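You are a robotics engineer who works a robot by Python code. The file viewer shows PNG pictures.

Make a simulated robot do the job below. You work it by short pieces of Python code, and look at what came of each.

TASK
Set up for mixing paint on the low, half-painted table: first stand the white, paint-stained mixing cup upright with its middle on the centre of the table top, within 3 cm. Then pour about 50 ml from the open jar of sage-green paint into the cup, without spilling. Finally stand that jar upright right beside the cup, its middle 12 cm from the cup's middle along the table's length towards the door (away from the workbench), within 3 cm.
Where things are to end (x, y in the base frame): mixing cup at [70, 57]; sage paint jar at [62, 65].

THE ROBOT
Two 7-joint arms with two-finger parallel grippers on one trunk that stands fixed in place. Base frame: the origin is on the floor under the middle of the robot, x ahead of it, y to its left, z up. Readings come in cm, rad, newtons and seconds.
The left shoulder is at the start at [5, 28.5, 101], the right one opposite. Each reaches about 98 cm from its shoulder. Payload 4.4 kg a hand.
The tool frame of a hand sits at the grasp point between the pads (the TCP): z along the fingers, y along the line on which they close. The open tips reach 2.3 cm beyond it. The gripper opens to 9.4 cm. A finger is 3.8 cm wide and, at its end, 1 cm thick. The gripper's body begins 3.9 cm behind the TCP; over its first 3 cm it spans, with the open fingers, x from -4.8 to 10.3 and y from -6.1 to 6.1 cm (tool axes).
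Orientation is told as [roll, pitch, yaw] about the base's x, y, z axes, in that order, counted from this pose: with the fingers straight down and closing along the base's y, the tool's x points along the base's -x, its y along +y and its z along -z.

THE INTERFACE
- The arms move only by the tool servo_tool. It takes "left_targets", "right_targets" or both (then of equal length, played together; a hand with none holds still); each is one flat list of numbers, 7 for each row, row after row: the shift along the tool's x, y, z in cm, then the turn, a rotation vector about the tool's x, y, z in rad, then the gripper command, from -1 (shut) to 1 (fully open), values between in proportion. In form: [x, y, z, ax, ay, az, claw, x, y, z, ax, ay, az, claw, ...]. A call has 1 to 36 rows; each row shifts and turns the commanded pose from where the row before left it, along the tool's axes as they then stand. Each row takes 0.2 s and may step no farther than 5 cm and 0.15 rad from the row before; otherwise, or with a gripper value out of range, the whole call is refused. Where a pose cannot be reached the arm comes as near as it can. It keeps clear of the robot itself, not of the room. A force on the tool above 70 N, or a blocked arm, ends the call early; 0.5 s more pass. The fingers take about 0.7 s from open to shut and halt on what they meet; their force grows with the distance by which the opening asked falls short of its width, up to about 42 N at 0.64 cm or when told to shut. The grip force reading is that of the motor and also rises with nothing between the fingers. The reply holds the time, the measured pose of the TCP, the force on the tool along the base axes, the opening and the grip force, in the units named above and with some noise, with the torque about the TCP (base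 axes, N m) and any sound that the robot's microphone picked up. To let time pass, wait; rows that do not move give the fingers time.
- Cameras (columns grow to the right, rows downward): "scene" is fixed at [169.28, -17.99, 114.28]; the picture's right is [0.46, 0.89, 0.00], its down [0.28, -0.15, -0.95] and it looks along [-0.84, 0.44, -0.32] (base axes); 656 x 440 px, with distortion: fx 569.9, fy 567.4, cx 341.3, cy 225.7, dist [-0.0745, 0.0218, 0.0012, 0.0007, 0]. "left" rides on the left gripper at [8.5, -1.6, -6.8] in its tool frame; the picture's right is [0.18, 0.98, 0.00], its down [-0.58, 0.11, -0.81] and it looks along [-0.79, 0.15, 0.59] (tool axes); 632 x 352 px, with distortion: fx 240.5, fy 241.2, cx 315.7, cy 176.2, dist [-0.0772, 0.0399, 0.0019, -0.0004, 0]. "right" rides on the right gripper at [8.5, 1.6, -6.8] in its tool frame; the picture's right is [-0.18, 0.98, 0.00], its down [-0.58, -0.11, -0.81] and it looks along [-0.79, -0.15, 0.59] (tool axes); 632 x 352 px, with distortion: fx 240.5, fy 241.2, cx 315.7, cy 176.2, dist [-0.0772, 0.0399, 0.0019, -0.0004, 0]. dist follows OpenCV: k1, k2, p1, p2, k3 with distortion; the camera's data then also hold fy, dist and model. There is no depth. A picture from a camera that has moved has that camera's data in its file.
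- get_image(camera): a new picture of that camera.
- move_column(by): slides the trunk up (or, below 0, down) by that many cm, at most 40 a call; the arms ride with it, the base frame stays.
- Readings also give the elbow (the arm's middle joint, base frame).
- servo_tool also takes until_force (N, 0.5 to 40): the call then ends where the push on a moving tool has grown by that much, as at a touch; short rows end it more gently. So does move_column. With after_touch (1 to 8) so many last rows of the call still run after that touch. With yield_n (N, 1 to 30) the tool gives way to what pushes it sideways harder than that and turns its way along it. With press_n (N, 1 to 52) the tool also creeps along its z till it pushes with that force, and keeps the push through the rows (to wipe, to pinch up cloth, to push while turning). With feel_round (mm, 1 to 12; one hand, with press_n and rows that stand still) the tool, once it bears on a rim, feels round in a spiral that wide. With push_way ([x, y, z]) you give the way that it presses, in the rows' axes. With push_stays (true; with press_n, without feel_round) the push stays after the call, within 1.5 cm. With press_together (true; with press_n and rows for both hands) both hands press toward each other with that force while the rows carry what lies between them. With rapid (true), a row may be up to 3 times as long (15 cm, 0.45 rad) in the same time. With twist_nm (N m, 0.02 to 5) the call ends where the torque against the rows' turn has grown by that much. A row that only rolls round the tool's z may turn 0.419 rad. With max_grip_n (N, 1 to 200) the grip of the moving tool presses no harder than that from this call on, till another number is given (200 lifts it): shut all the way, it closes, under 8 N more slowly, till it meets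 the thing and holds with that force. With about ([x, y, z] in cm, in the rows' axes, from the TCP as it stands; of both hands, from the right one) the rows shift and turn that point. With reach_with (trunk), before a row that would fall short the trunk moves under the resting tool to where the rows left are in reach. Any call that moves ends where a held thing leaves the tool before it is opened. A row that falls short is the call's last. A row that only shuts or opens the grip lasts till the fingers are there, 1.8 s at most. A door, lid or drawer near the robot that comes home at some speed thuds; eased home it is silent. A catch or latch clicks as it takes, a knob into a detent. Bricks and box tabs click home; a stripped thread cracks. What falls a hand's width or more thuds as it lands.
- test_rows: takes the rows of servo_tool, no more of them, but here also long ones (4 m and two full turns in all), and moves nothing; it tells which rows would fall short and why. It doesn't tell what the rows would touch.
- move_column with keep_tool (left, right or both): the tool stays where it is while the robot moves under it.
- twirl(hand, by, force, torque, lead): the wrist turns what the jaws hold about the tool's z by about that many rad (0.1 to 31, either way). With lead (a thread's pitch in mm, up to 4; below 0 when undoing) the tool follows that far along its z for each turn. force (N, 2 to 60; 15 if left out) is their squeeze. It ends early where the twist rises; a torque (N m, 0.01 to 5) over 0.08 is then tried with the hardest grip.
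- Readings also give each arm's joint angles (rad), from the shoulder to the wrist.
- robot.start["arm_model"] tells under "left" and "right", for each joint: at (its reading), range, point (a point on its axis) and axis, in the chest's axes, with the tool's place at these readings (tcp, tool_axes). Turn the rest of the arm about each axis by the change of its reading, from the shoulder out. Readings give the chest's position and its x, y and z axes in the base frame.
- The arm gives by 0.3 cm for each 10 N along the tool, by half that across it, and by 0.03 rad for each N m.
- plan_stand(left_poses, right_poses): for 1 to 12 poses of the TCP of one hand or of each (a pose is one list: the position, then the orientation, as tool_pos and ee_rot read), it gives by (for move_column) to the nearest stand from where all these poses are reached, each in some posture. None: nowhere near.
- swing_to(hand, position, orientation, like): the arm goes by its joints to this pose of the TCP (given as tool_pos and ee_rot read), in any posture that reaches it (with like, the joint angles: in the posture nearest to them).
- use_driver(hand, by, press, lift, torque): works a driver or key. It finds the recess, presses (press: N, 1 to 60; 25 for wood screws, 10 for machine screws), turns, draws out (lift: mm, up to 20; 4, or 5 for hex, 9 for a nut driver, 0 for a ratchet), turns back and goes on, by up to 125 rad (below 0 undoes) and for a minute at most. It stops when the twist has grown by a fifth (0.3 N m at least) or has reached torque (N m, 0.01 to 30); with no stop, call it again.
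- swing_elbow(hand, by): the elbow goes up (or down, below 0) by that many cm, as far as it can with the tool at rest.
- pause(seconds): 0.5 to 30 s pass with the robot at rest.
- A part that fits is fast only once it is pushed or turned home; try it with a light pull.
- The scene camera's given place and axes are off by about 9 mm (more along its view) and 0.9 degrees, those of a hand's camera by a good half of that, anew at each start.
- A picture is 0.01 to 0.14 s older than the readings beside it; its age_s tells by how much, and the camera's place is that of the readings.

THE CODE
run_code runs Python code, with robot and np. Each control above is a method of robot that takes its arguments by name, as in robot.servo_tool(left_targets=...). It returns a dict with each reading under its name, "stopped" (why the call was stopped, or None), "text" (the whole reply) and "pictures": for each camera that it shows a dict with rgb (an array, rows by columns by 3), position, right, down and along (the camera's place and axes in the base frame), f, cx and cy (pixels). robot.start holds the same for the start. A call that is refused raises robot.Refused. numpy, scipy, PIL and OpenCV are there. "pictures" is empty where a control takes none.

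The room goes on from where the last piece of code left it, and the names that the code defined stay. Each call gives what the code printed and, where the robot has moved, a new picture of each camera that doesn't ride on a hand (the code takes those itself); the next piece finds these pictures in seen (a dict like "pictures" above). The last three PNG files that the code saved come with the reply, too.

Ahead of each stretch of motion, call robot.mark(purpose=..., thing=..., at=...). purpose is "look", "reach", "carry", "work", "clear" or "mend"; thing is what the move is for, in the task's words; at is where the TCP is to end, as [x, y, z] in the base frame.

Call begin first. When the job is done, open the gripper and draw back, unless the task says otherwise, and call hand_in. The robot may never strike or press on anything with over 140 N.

Request:
begin()

```text
The code runs in /workdir/runs/start0.
clock: 0.0
left_tool_pos: [42.08, 51.07, 94.29]
left_ee_rot: [-0.001, 0.001, -0.001]
left_contact_force: [0.6, 0.3, 0.3]
left_wrist_torque: [0.01, 0.0, 0.01]
left_finger_gap: 9.38
left_grasp_force: 0.0
left_joint angles: [0.485, 1.408, -0.138, 2.094, 1.62, -1.946, 0.585]
left_elbow: [9.81, 69.77, 95.46]
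right_tool_pos: [58.0, 3.24, 103.16]
right_ee_rot: [0.002, 0.0, 0.0]
right_contact_force: [0.4, 0.0, 0.4]
right_wrist_torque: [0.01, 0.0, -0.03]
right_finger_gap: 9.39
right_grasp_force: 0.0
right_joint angles: [1.672, 0.148, -1.253, 1.436, -1.511, 1.913, -1.827]
right_elbow: [46.81, -33.08, 105.78]
trunk travel left (down, up): [-8.9, 47.5]
chest position: [-0.05, 0.05, 100.99]
chest axes: [[1.0, 0.0, 0.0], [0.0, 1.0, 0.0], [0.0, 0.0, 1.0]]
at 0 s; pictures: scene
```

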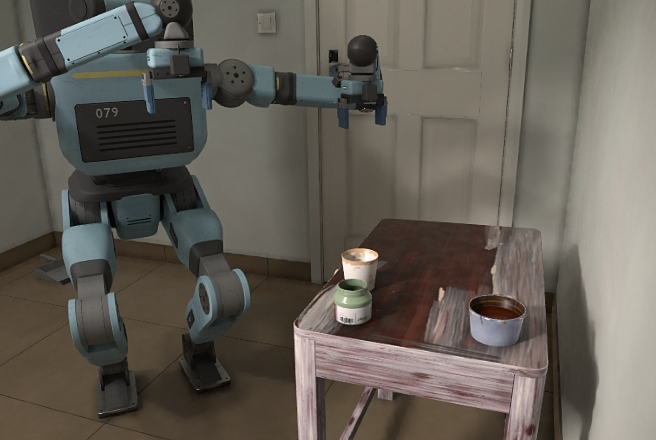

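```python
from PIL import Image
import cv2
print({k:v for k,v in robot.start.items() if k not in('pictures','text')})
P={}
for c in ['scene','left','right']:
    r=robot.get_image(camera=c)
    p=r['pictures'][c]; P[c]=p
    print(c,{k:v for k,v in p.items() if k!='rgb'})
im=Image.fromarray(P['scene']['rgb']).crop((270,190,580,440)).resize((1240,1000),Image.LANCZOS); im.save('s.png')
for c in['left','right']:
    Image.fromarray(P[c]['rgb']).resize((1264,704),Image.LANCZOS).save(c+'.png')
```

```text
{'stopped': None, 'clock': 0.0, 'left_tool_pos': [42.08, 51.07, 94.29], 'left_ee_rot': [-0.001, 0.001, -0.001], 'left_contact_force': [0.6, 0.3, 0.3], 'left_wrist_torque': [0.01, 0.0, 0.01], 'left_finger_gap': 9.38, 'left_grasp_force': 0.0, 'left_joint angles': [0.485, 1.408, -0.138, 2.094, 1.62, -1.946, 0.585], 'left_elbow': [9.81, 69.77, 95.46], 'right_tool_pos': [58.0, 3.24, 103.16], 'right_ee_rot': [0.002, 0.0, 0.0], 'right_contact_force': [0.4, 0.0, 0.4], 'right_wrist_torque': [0.01, 0.0, -0.03], 'right_finger_gap': 9.39, 'right_grasp_force': 0.0, 'right_joint angles': [1.672, 0.148, -1.253, 1.436, -1.511, 1.913, -1.827], 'right_elbow': [46.81, -33.08, 105.78], 'trunk travel left (down, up)': [-8.9, 47.5], 'chest position': [-0.05, 0.05, 100.99], 'chest axes': [[1.0, 0.0, 0.0], [0.0, 1.0, 0.0], [0.0, 0.0, 1.0]], 'arm_model': {'left': {'at': [0.4845, 1.40761, -0.13858, 2.09457, 1.62036, -1.94674, 0.58434], 'range': [[-1.15192, 2.96706], [-0.40143, 2.56563], [-2.56563, 2.56563], [0.03491, 2.51327], [-2.86234, 2.86234], [-2.00713, 2.00713], [-3.00197, 3.00197]], 'point': [[5.0, 20.94, 0.0], [5.0, 28.5, 0.0], [5.95, 40.93, -1.81], [10.06, 69.9, -5.36], [21.06, 65.02, -0.57], [42.17, 51.07, 9.42], [42.17, 51.07, 3.92]], 'axis': [[0.0, -1.0, 0.0], [0.8849, 0.0, 0.4658], [-0.0757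, -0.9867, 0.1437], [0.333, -0.1609, -0.9291], [-0.776, 0.5129, -0.367], [-0.5514, -0.8342, 0.0002], [0.0002, 0.0001, 1.0]], 'slides': [False, False, False, False, False, False, False], 'tcp': [42.17, 51.07, -6.78], 'tool_axes': [[-1.0, -0.0003, 0.0002], [-0.0003, 1.0, -0.0001], [-0.0002, -0.0001, -1.0]]}, 'right': {'at': [1.67185, 0.14783, -1.25297, 1.43641, -1.51215, 1.91288, -1.82701], 'range': [[-1.15192, 2.96706], [-0.40143, 2.56563], [-2.56563, 2.56563], [0.03491, 2.51327], [-2.86234, 2.86234], [-2.00713, 2.00713], [-3.00197, 3.00197]], 'point': [[5.0, -20.94, 0.0], [5.0, -28.5, 0.0], [17.4, -30.36, 1.26], [46.55, -32.81, 4.84], [51.52, -21.69, 9.24], [58.01, 3.1, 18.37], [58.01, 3.1, 12.87]], 'axis': [[0.0, -1.0, 0.0], [0.1008, 0.0, -0.9949], [0.984, -0.1473, 0.0997], [-0.1416, -0.3091, 0.9404], [0.2386, 0.9113, 0.3355], [-0.9674, 0.2533, -0.0001], [0.0001, 0.0001, -1.0]], 'slides': [False, False, False, False, False, False, False], 'tcp': [58.01, 3.1, 2.17], 'tool_axes': [[-1.0, 0.0, -0.0001], [0.0, 1.0, 0.0001], [0.0001, 0.0001, -1.0]]}}}
scene {'position': array([169.28, -17.99, 114.28]), 'right': array([0.4621, 0.8869, 0.    ]), 'down': array([ 0.2795, -0.1456, -0.949 ]), 'along': array([-0.8417,  0.4385, -0.3151]), 'f': 569.9, 'cx': 341.3, 'cy': 225.7, 'fy': 567.4, 'dist': array([-0.0745,  0.0218,  0.0012,  0.0007,  0.    ]), 'model': 'radial', 'age_s': 0.088}
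left {'position': array([ 33.48,  49.31, 100.98]), 'right': array([-1.832e-01,  9.831e-01, -8.000e-04]), 'down': array([0.5815, 0.1091, 0.8062]), 'along': array([ 0.7926,  0.1471, -0.5917]), 'f': 240.5, 'cx': 315.7, 'cy': 176.2, 'fy': 241.2, 'dist': array([-0.0772,  0.0399,  0.0019, -0.0004,  0.    ]), 'model': 'radial', 'age_s': 0.043}
right {'position': array([ 49.37,   4.64, 109.86]), 'right': array([0.1838, 0.9829, 0.0023]), 'down': array([ 0.5815, -0.1106,  0.8061]), 'along': array([ 0.7925, -0.1469, -0.5919]), 'f': 240.5, 'cx': 315.7, 'cy': 176.2, 'fy': 241.2, 'dist': array([-0.0772,  0.0399,  0.0019, -0.0004,  0.    ]), 'model': 'radial', 'age_s': 0.039}
at 0 s; pictures: s.png, left.png, right.png
```

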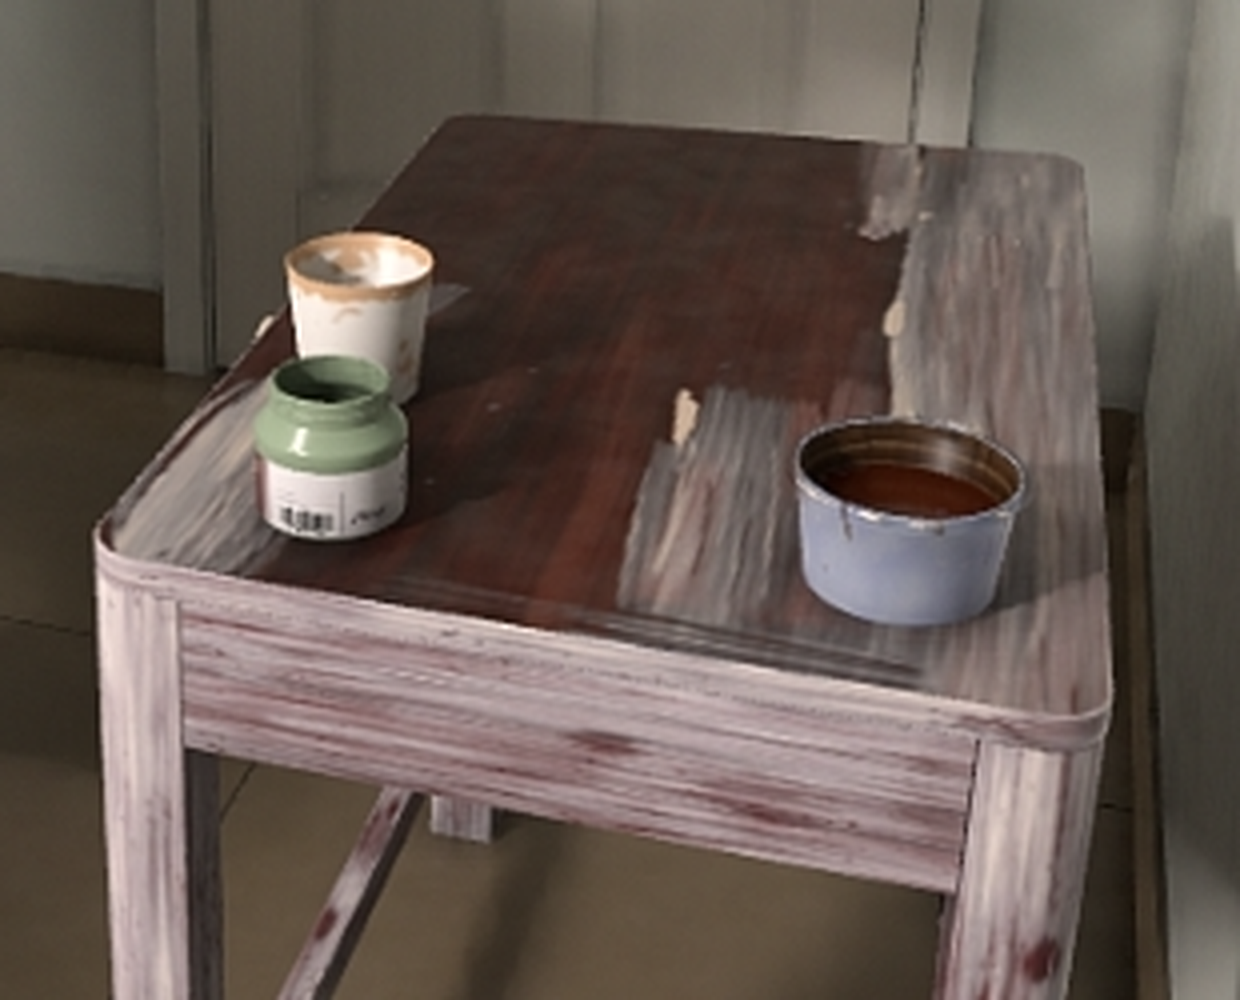

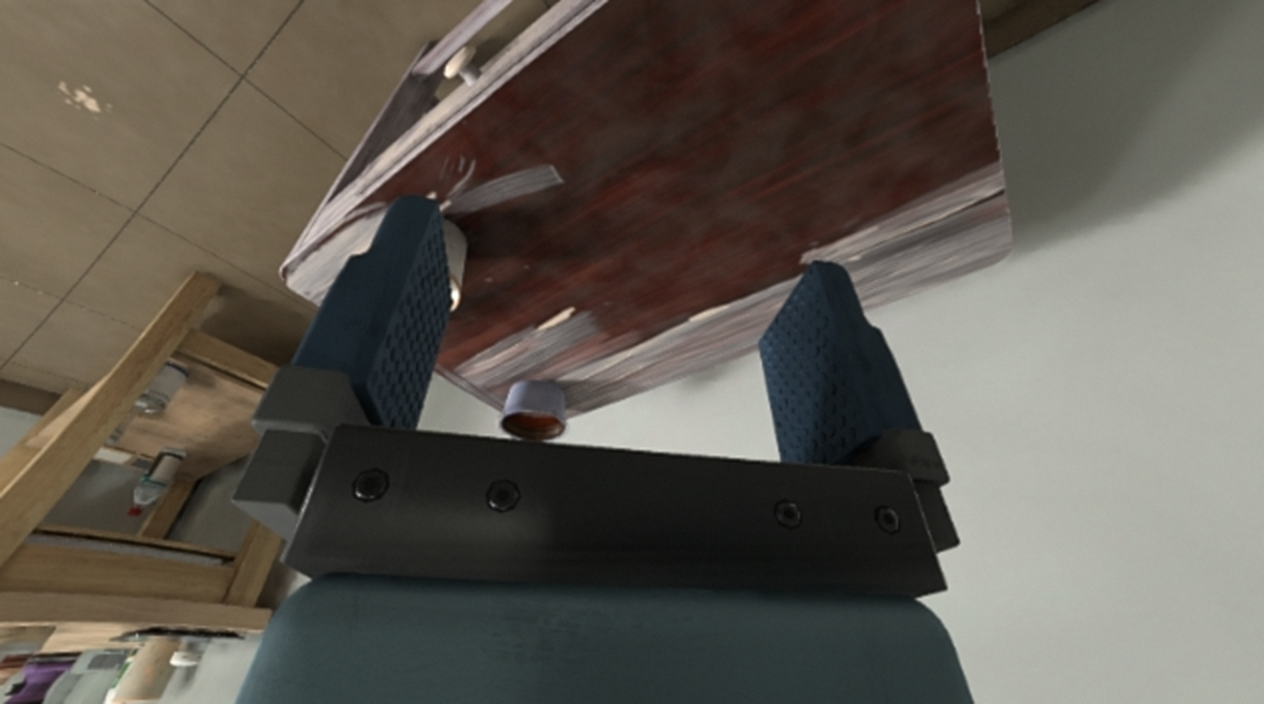

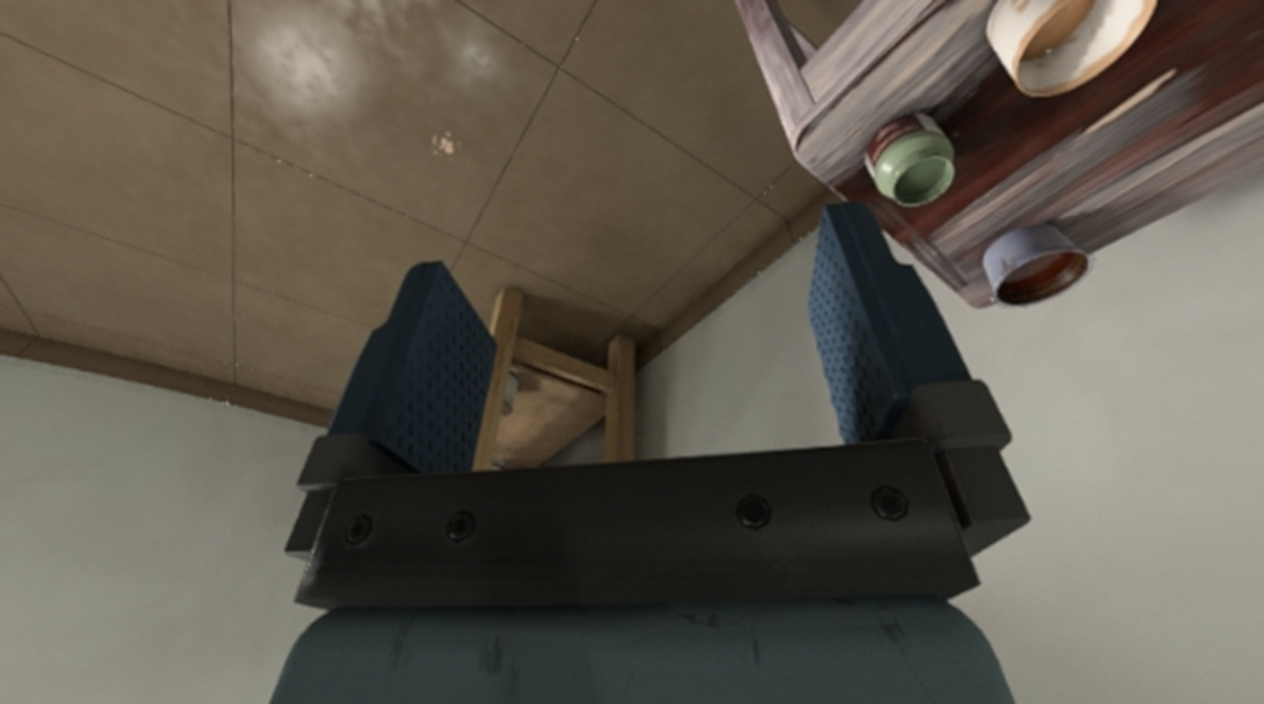

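```python
def K(p): return np.array([[p['f'],0,p['cx']],[0,p['fy'],p['cy']],[0,0,1.]])
def Rc(p): return np.array([p['right'],p['down'],p['along']],float)
def ray(p,u,v):
    n=cv2.undistortPointsIter(np.array([[[u,v]]],float),K(p),np.array(p['dist']),None,None,(3,100,1e-9))[0,0]
    d=Rc(p).T@np.array([n[0],n[1],1]); return np.array(p['position'],float),d/np.linalg.norm(d)
def proj(p,X):
    X=np.atleast_2d(np.array(X,float)); Y=(X-p['position'])@Rc(p).T
    return cv2.projectPoints(Y,np.zeros(3),np.zeros(3),K(p),np.array(p['dist']))[0][:,0]
def onz(p,u,v,z):
    o,d=ray(p,u,v); return o+d*(z-o[2])/d[2]
def tri(*obs):
    A=np.zeros((3,3));b=np.zeros(3);rs=[ray(*o) for o in obs]
    for o,d in rs:
        M=np.eye(3)-np.outer(d,d);A+=M;b+=M@o
    X=np.linalg.solve(A,b)
    return X,[round(float(np.linalg.norm(np.cross(X-o,d))),2) for o,d in rs]
def avg(cam,n=8):
    ps=[robot.get_image(camera=cam)['pictures'][cam] for i in range(n)]
    p=dict(ps[-1]); p['rgb']=np.mean([q['rgb'] for q in ps],0).round().astype(np.uint8)
    for k in ['position','right','down','along']: p[k]=np.mean([q[k] for q in ps],0)
    return p
from PIL import ImageDraw
def zoom(p,box,s,name,pts=None,step=10,grid=True):
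    x0,y0,x1,y1=box
    im=Image.fromarray(p['rgb']).crop(box).resize(((x1-x0)*s,(y1-y0)*s),Image.BICUBIC)
    d=ImageDraw.Draw(im)
    if grid:
        for x in range((x0//step+1)*step,x1,step):
            X=(x-x0+.5)*s; d.line([X,0,X,8],fill='yellow'); d.text((X+2,8),str(x),fill='yellow')
            for y in range((y0//step+1)*step,y1,step):
                Y=(y-y0+.5)*s; d.ellipse([X-1,Y-1,X+1,Y+1],fill='cyan')
        for y in range((y0//step+1)*step,y1,step):
            Y=(y-y0+.5)*s; d.line([0,Y,8,Y],fill='yellow'); d.text((10,Y-4),str(y),fill='yellow')
    if pts is not None:
        for u,v in pts:
            X=(u-x0+.5)*s;Y=(v-y0+.5)*s; d.ellipse([X-1.2,Y-1.2,X+1.2,Y+1.2],fill='red')
    im.save(name)
np.set_printoptions(precision=3,suppress=True)
P={c:avg(c) for c in ['scene','left','right']}
zoom(P['scene'],(320,235,400,335),11,'a.png')
zoom(P['right'],(415,0,595,115),7,'b.png')
print(robot.get_image(camera='left')['clock'] if 'clock' in robot.get_image(camera='left') else None)
```

```text
None
at 0 s; pictures: a.png, b.png
```

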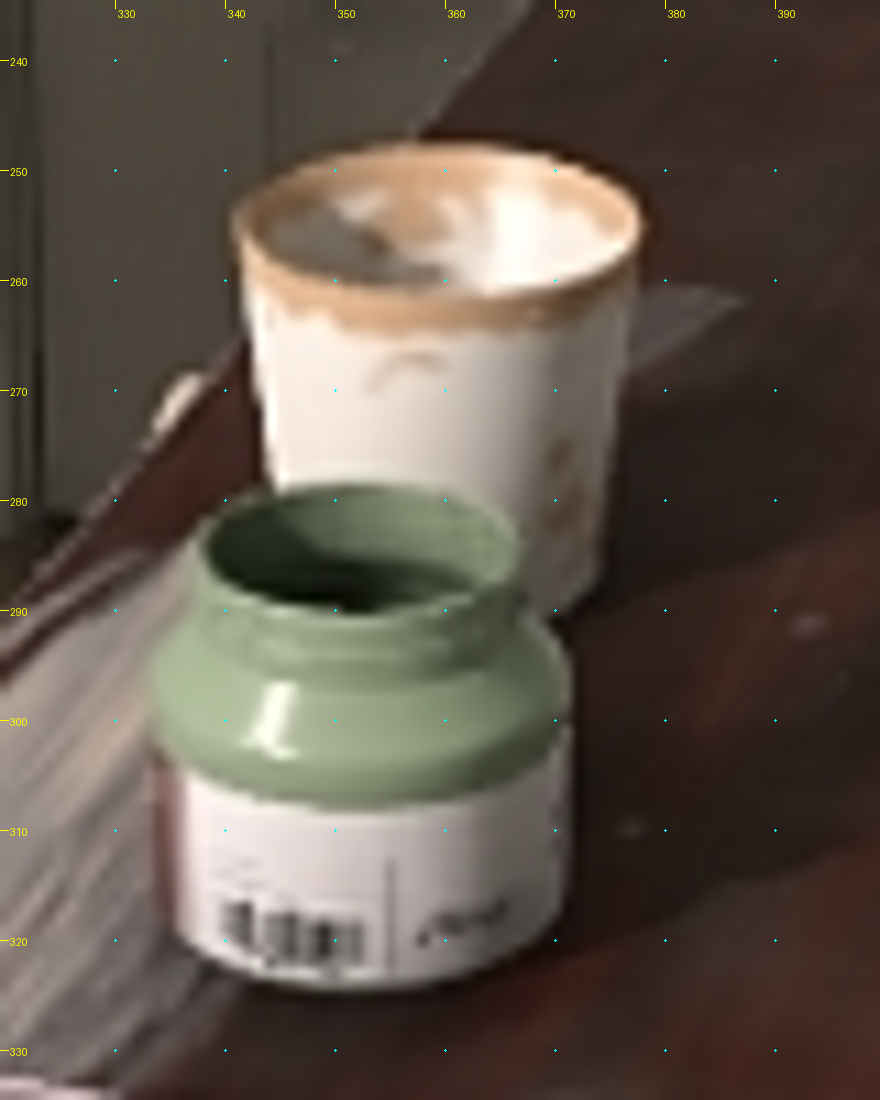

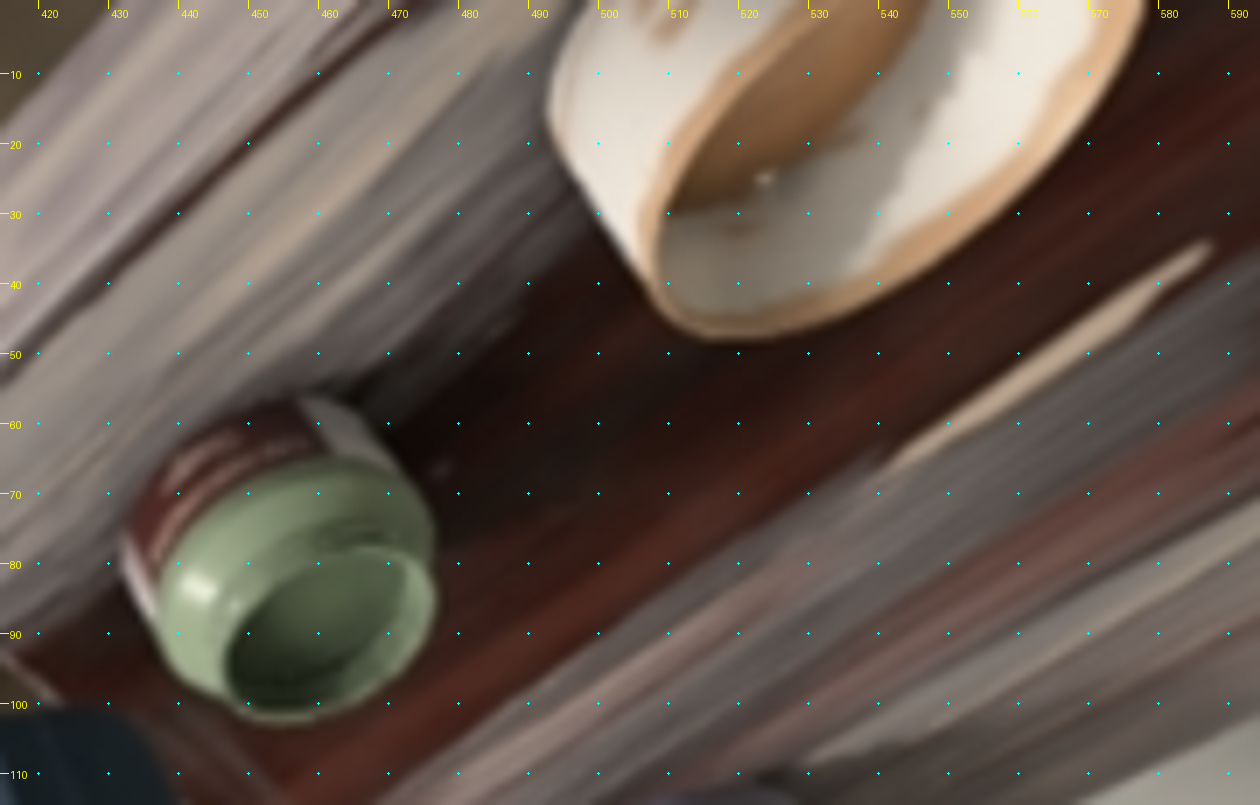

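```python
S,L,Rr=P['scene'],P['left'],P['right']
print('jar mouth',tri((S,352,284.5),(Rr,461.3,90.2)))
print('tin',tri((S,497.3,307.3),(Rr,520.7,138.7),(L,266,212)))
print('speck',tri((S,377,310),(Rr,477.7,66.5)))
print('corner',tri((S,294.5,323.3),(Rr,399.5,79.5),(L,140,136)))
print('streak tip',tri((S,441,287.3),(Rr,587.5,34.5),(L,287.5,153.5)))
print('brush corner',tri((S,387.5,262),(L,281.5,91)))
from scipy.optimize import least_squares
def fitc(obs,x0,fixz=None):
    def res(x):
        z=x[2] if fixz is None else fixz
        return [ (np.linalg.norm(onz(p,u,v,z)[:2]-x[:2])-x[3]) for p,pts in obs for u,v in pts]
    r=least_squares(res,x0); return r.x,np.round(r.fun,2)
def zp(box,s,pts): return [(x/s+box[0]-.5,y/s+box[1]-.5) for x,y in pts]
bs=(320,235);br=(415,0)
cupS=zp(bs,11,[(232,220),(647,222),(440,143),(440,300),(300,165),(580,165),(300,277),(590,275)])
cupR=zp(br,7,[(640,240),(660,310),(725,341),(850,315),(1000,228),(1100,120),(1145,10),(700,105),(790,10)])
print('cup',fitc([(S,cupS),(Rr,cupR)],[70,35,80,4]))
jarS=zp(bs,11,[(196,548),(521,548),(358,482),(358,617),(250,497),(470,500),(250,598),(470,598)])
jarR=zp(br,7,[(220,670),(285,724),(370,695),(437,600),(375,545),(300,570),(245,620)])
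print('jar',fitc([(S,jarS),(Rr,jarR)],[80,30,80,3]))
```

```text
jar mouth (array([81.85 , 29.092, 68.884]), [0.87, 0.87])
tin (array([100.155,  47.906,  67.611]), [1.64, 0.41, 1.73])
speck (array([81.646, 34.904, 61.98 ]), [0.9, 0.9])
corner (array([79.514, 17.39 , 62.648]), [1.28, 1.33, 2.01])
streak tip (array([78.795, 51.811, 62.05 ]), [1.67, 0.31, 1.42])
brush corner (array([61.134, 49.173, 62.499]), [1.54, 1.54])
cup (array([104.984, -15.548, 112.263,  59.783]), array([-0.08,  0.09, -0.17,  0.17, -0.18, -0.06,  0.06,  0.18,  0.08,
        0.16,  0.18,  0.13,  0.01, -0.1 , -0.2 , -0.07, -0.17]))
jar (array([1694.085, 9788.797,  112.   , 9922.903]), array([ 0.14, -0.13, -0.05,  0.05,  0.06, -0.13,  0.13, -0.05, -0.12,
        0.02,  0.13,  0.15,  0.02, -0.07, -0.12]))
at 0 s; pictures: none, as the robot has not moved
```

```python
def fingerpts(T):
    T=np.array(T);return [T+np.array([dx,s*dy,-2.3]) for s in(-1,1) for dy in(4.7,5.7) for dx in(-1.2,1.2)]+[T+np.array([dx,s*6.1,3.9]) for s in(-1,1) for dx in (4.8,0)]
zoom(S,(325,70,400,140),13,'a.png',proj(S,fingerpts([42.12,51.07,94.25])))
zoom(S,(135,55,225,125),12,'b.png',proj(S,fingerpts([58.0,3.15,103.16])))
zoom(S,(280,205,560,390),5,'c.png',step=20)
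```

```text
at 0 s; pictures: a.png, b.png, c.png
```

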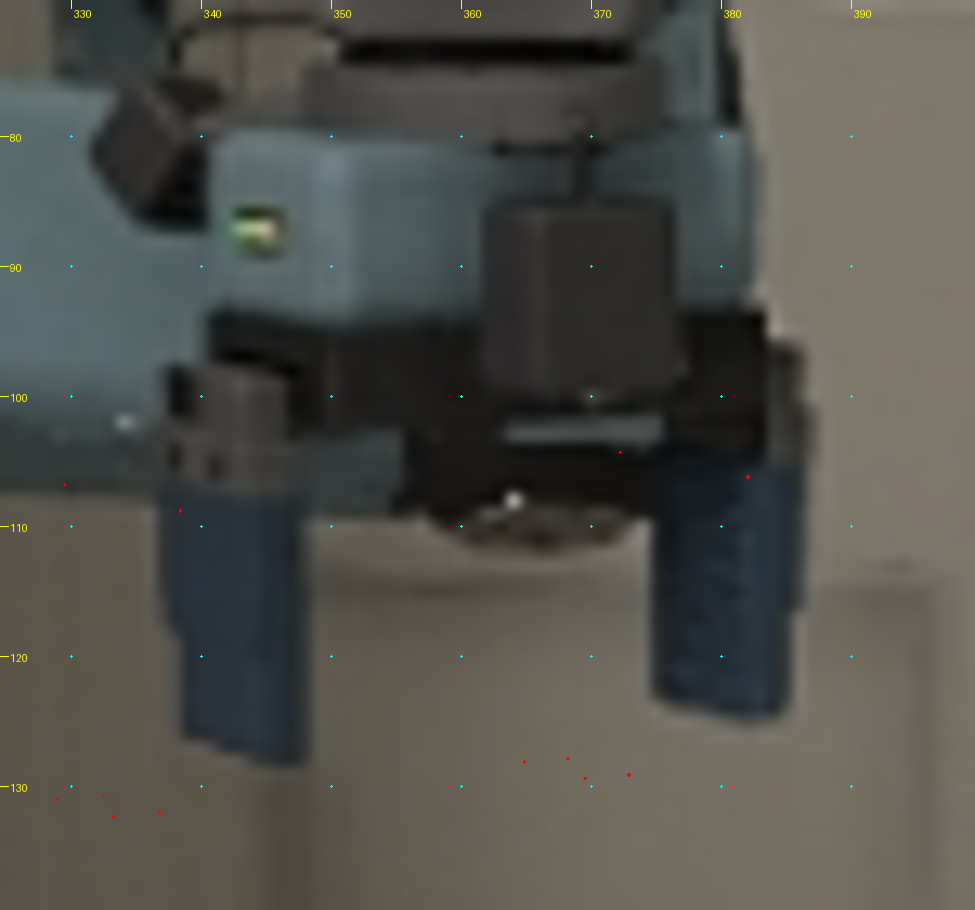

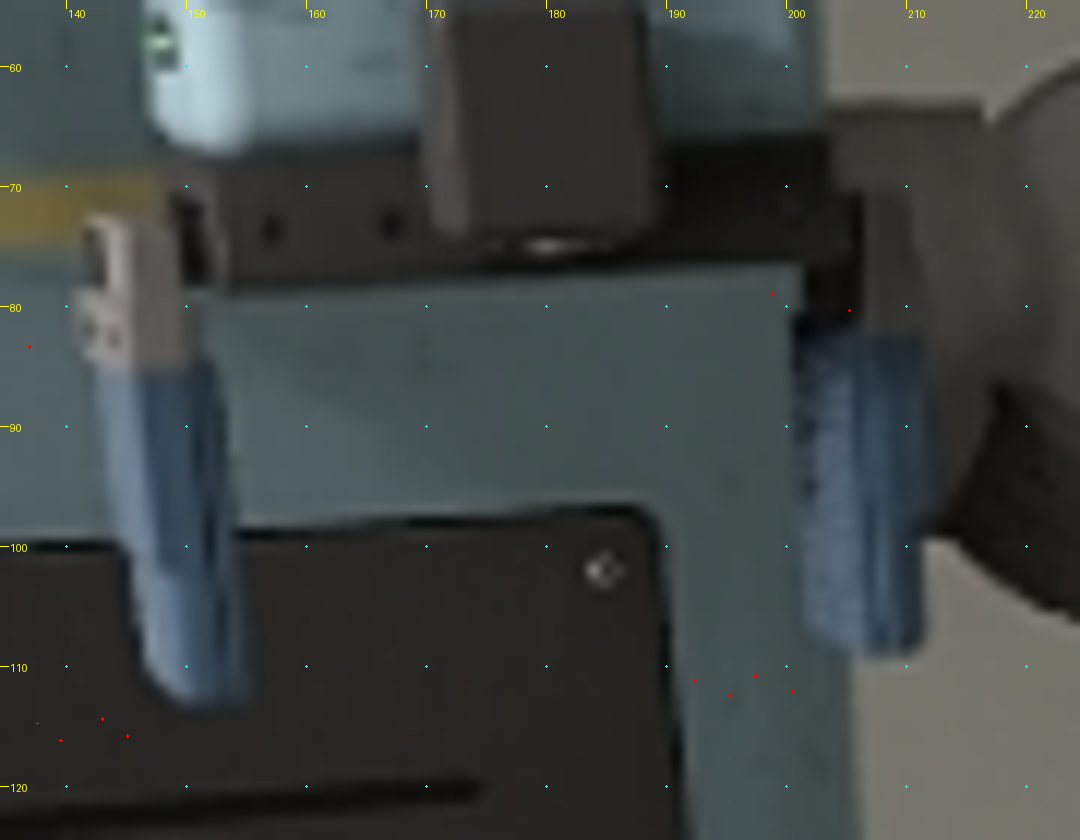

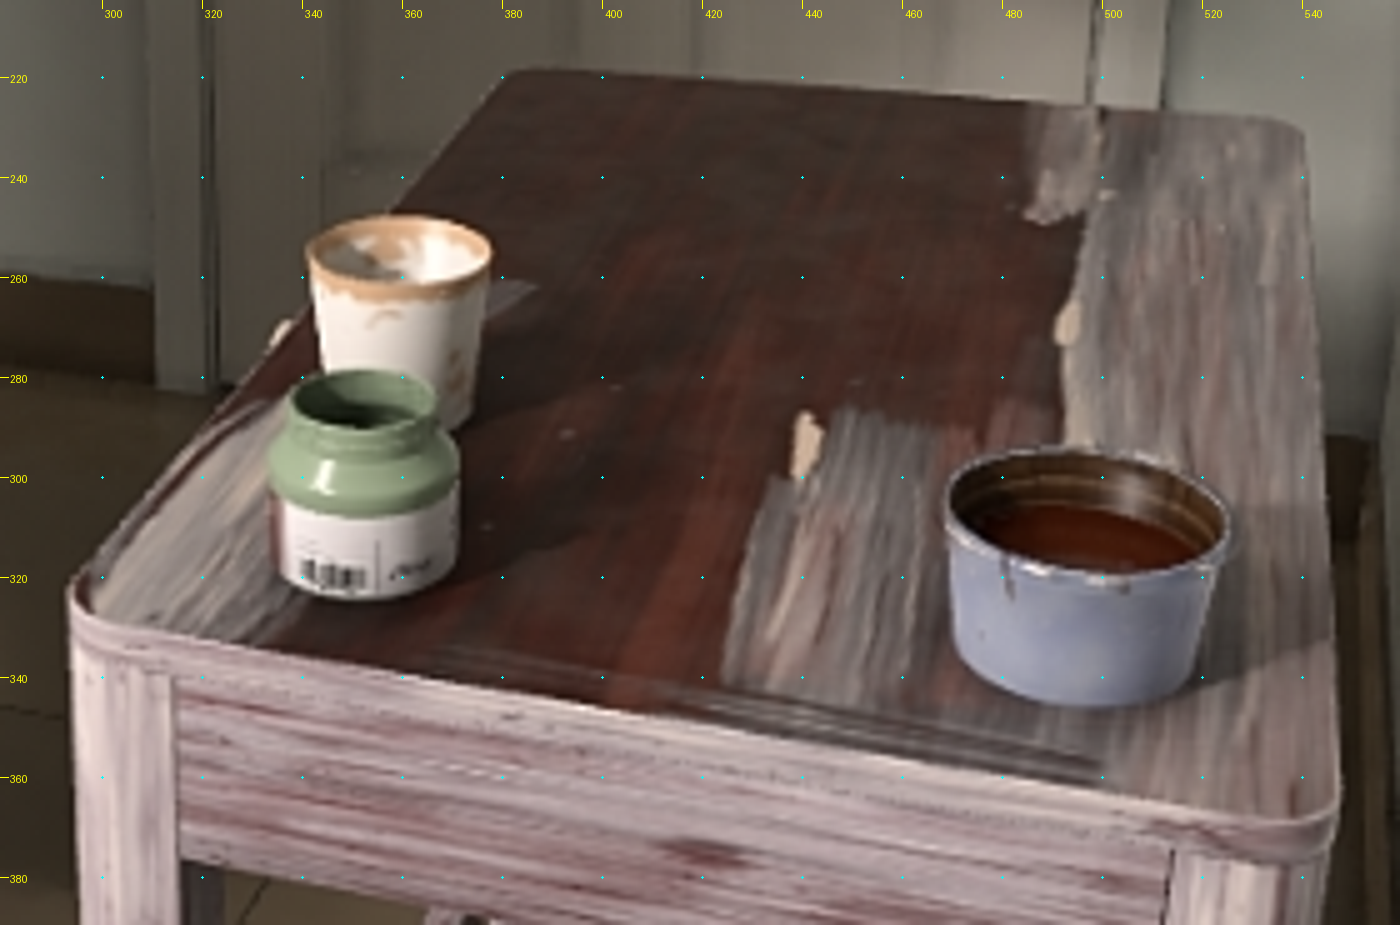

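```python
zoom(L,(130,0,330,230),5,'a.png',step=20)
zoom(L,(320,0,520,200),5,'b.png',step=20)
zoom(Rr,(360,0,632,165),5,'c.png',step=20)
```

```text
at 0 s; pictures: a.png, b.png, c.png
```

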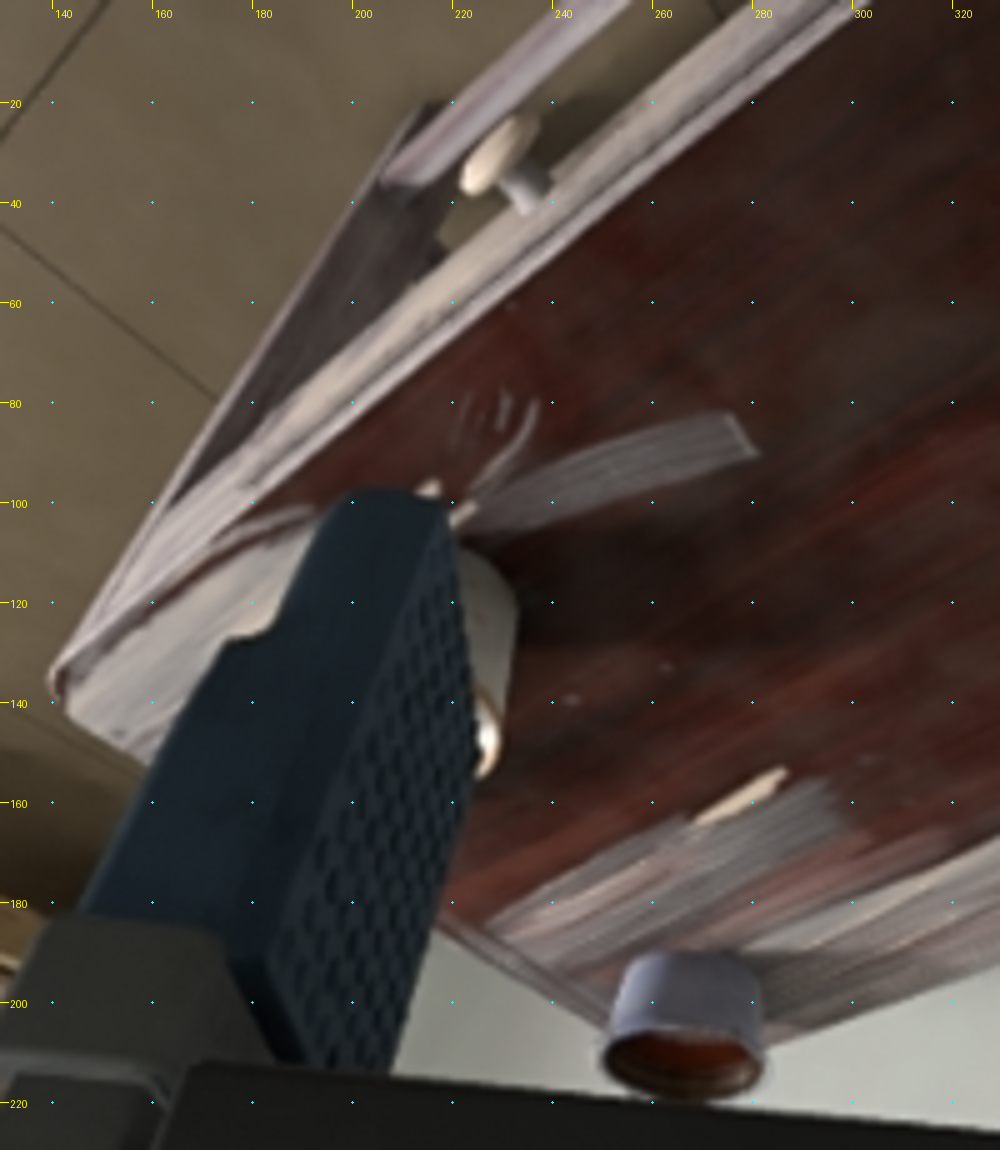

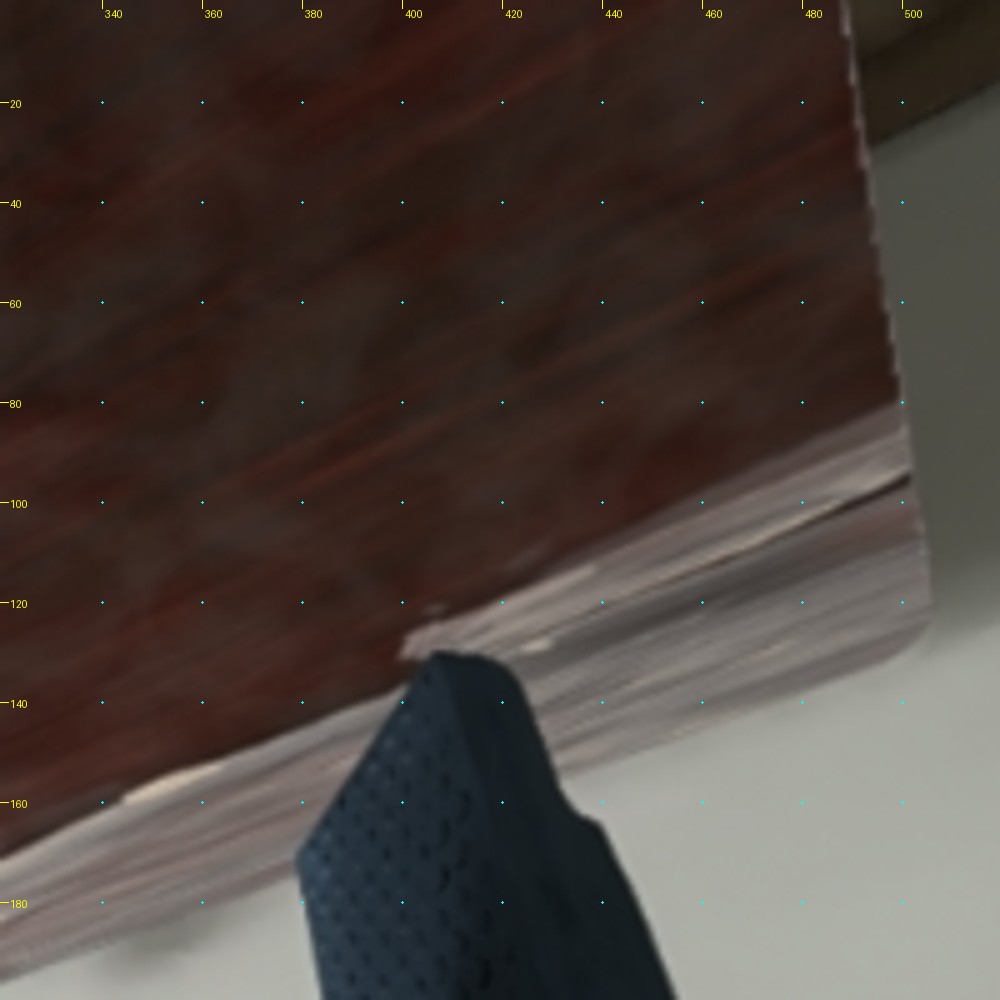

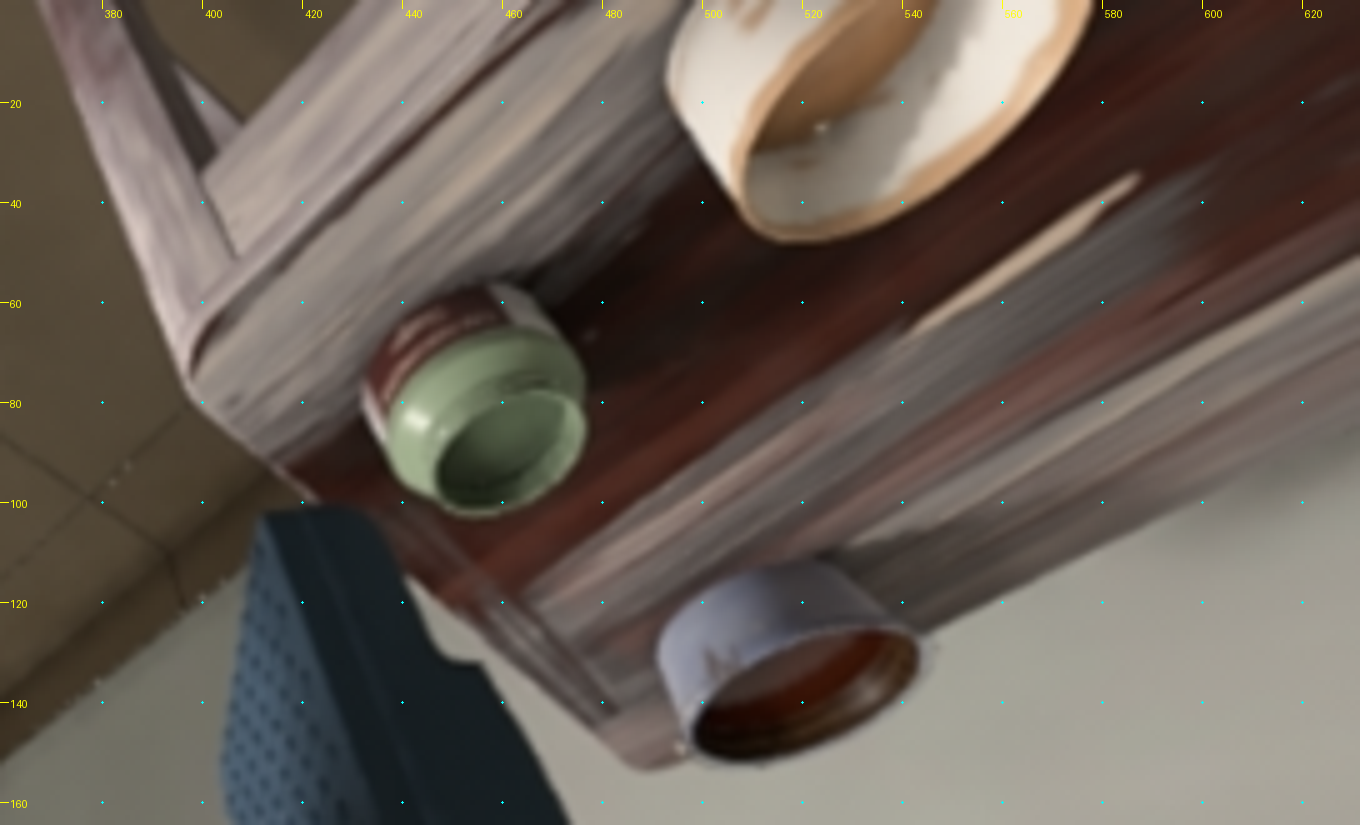

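```python
from scipy.spatial.transform import Rotation as Rot
def corr(p,e):
    q=dict(p); R=Rc(p); U,_,Vt=np.linalg.svd(R); R=U@Vt
    q['position']=np.array(p['position'])+R.T@e[:3]
    R2=Rot.from_rotvec(e[3:]).as_matrix()@R
    q['right'],q['down'],q['along']=R2; return q
V={'S':('scene',S),'L':('left',L),'R':('right',Rr)}
ties=[('t',{'S':(377,310),'R':(477.7,66.5)}),('t',{'S':(393,291.3),'L':(244,139.4)}),('t',{'S':(402.7,282),'L':(263,133)}),
('t',{'S':(440.8,286.8),'R':(587.5,34.5),'L':(286.8,153.3)}),('t',{'S':(439.5,301),'R':(541,66.5),'L':(268,164.8)}),
('t',{'S':(387.5,262),'L':(281.5,90.5)}),('t',{'S':(501,243.6),'L':(427,128.5)}),('t',{'S':(482,245.8),'L':(406.4,121.4)}),
('t',{'S':(493,273.7),'L':(344,159.7)}),('f',{'S':(497.2,307.0),'R':(520.7,138.7),'L':(266.2,212.7)}),('f',{'S':(352,284.4),'R':(461.3,90.4)}),
('0',{'L':(120.8,37.7),'R':(278.8,32.8)})]
known=[('S',[42.12,51.07-5.2,91.95],(343.2,127.3)),('S',[42.12,51.07+5.2,91.95],(380,124.3)),('S',[58,3.15-5.2,100.86],(151,112.2)),('S',[58,3.15+5.2,100.86],(206.5,108.5))]
ci={'scene':0,'left':1,'right':2}
sig=np.array([.45,.45,.8,.009,.009,.009]+[.25,.25,.4,.005,.005,.005]*2)
def BA():
    X0=[tri(*[(V[k][1],*uv) for k,uv in o.items()])[0] for t,o in ties]
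    def res(x):
        E=x[:18].reshape(3,6);zt=x[18];X=x[19:].reshape(-1,3)
        C={k:corr(p,E[ci[c]]) for k,(c,p) in V.items()}
        r=list(x[:18]/sig)
        for (t,o),Xi in zip(ties,X):
            for k,uv in o.items(): r+=list((proj(C[k],Xi)[0]-uv)/.6)
            if t=='t': r.append((Xi[2]-zt)/.05)
            if t=='0': r.append(Xi[2]/.1)
        for k,Xi,uv in known: r+=list((proj(C[k],Xi)[0]-uv)/.6)
        return r
    r=least_squares(res,np.r_[np.zeros(18),62,np.ravel(X0)],loss='soft_l1',x_scale='jac')
    return r
r=BA();E=r.x[:18].reshape(3,6);zt=r.x[18]
cov=np.linalg.inv(r.jac.T@r.jac)
print(E,zt,np.sqrt(cov[18,18]),r.x[19:].reshape(-1,3),np.round(r.fun,1))
Sc,Lc,Rcc=[corr(p,e) for p,e in zip((S,L,Rr),E)]
def circ(c,z,r,n=120):
    a=np.linspace(0,2*np.pi,n,endpoint=False);return np.c_[c[0]+r*np.cos(a),c[1]+r*np.sin(a),np.full(n,z)]
def fitc(obs,x0):
    def res(x):
        out=[]
        for p,pts in obs:
            c=proj(p,circ(x[:2],x[2],x[3],360)).astype(np.float64)
            for uv in pts:
                d=np.linalg.norm(c-uv,axis=1);i=d.argmin();t=c[(i+1)%360]-c[i-1];t/=np.linalg.norm(t)
                w=np.array(uv)-c[i];out.append(t[0]*w[1]-t[1]*w[0])
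        return out
    r=least_squares(res,x0); return r.x,np.round(r.fun,1)
print('cup',fitc([(Sc,cupS),(Rcc,cupR)],[70,35,70,4]))
print('jar',fitc([(Sc,jarS),(Rcc,jarR)],[81,28,69,3]))
for uv in [(293.5,328),(381,218),(541,229),(547.5,371)]: print(onz(Sc,*uv,zt))
```

```text
[[-0.206 -0.08   0.786  0.007  0.018 -0.005]
 [-0.012  0.075 -0.218  0.003 -0.01   0.002]
 [-0.107 -0.013 -0.062 -0.001  0.005  0.003]] 62.00695931797237 0.19094743635743897 [[ 80.985  33.393  62.003]
 [ 75.072  40.755  62.001]
 [ 72.167  45.043  62.015]
 [ 78.223  50.882  62.012]
 [ 83.455  46.622  61.996]
 [ 60.553  48.183  62.005]
 [ 63.831  80.431  62.012]
 [ 62.897  74.914  62.017]
 [ 77.894  65.505  62.002]
 [ 99.441  47.394  67.593]
 [ 81.217  27.719  68.868]
 [ 90.414 -19.809   0.004]] [-0.5 -0.2  1.   0.8  2.  -0.5 -0.   0.3 -0.5  0.6 -2.   0.4 -0.4 -0.1
 -0.2 -0.1  0.9  0.5 -0.1 -0.1  0.   0.1 -0.1  0.2 -0.3 -0.2  0.  -0.1
  0.3  0.2 -0.1 -0.3  0.2  0.4  0.5  0.  -0.7 -0.6  0.8  0.1 -0.5 -0.2
  0.2  0.5  0.3  0.1 -0.2  0.5 -0.2 -0.3 -0.2 -0.   0.1  0.2 -0.  -0.2
  0.1  0.1  0.6  0.  -0.2  0.2 -0.5  0.1  0.3  0.7 -0.1 -0.1 -0.3 -0.6
  0.   1.1  0.  -0.1  0.   0.1  0.   0.2 -0.1 -0.2  0.1  0.   0.1  0.
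 -0.9 -0.3  0.4  0.3 -0.3 -0.4]
cup (array([69.807, 35.348, 69.521,  4.101]), array([-1.1,  0. ,  0.2, -0.2, -0.2,  0.2, -0.7, -0.2,  0.2, -0.7, -0.2,
        0.4,  1.6,  1.1, -1.7,  1. ,  1.2]))
jar (array([81.27 , 27.71 , 68.933,  2.814]), array([-0.1, -0.1, -0.1, -0. ,  0. , -0.1, -0.2, -0. ,  0.3,  0.3, -0. ,
       -0.1,  0.5, -0.1, -0.4]))
[80.133 15.961 62.007]
[30.385 64.01  62.007]
[60.106 98.278 62.007]
[112.807  46.967  62.007]
at 0 s; pictures: none, as the robot has not moved
```

```python
cup=np.array([69.8,35.35]);jar=np.array([81.27,27.71])
cupprof=[(62,3.25),(69.5,4.1)]
jarprof=[(62.2,3.62),(66.3,3.68),(67.7,2.85),(68.93,2.81)]
pts=np.vstack([circ(cup,z,r,60) for z,r in cupprof]+[circ(jar,z,r,60) for z,r in jarprof])
zoom(Sc,(320,235,400,335),11,'a.png',proj(Sc,pts),grid=False)
zoom(Rcc,(415,0,595,115),7,'b.png',proj(Rcc,pts),grid=False)
q=dict(Rcc);q['rgb']=(255*(Rcc['rgb']/255.)**.55).astype(np.uint8)
zoom(q,(425,50,485,110),16,'c.png')
```

```text
at 0 s; pictures: a.png, b.png, c.png
```

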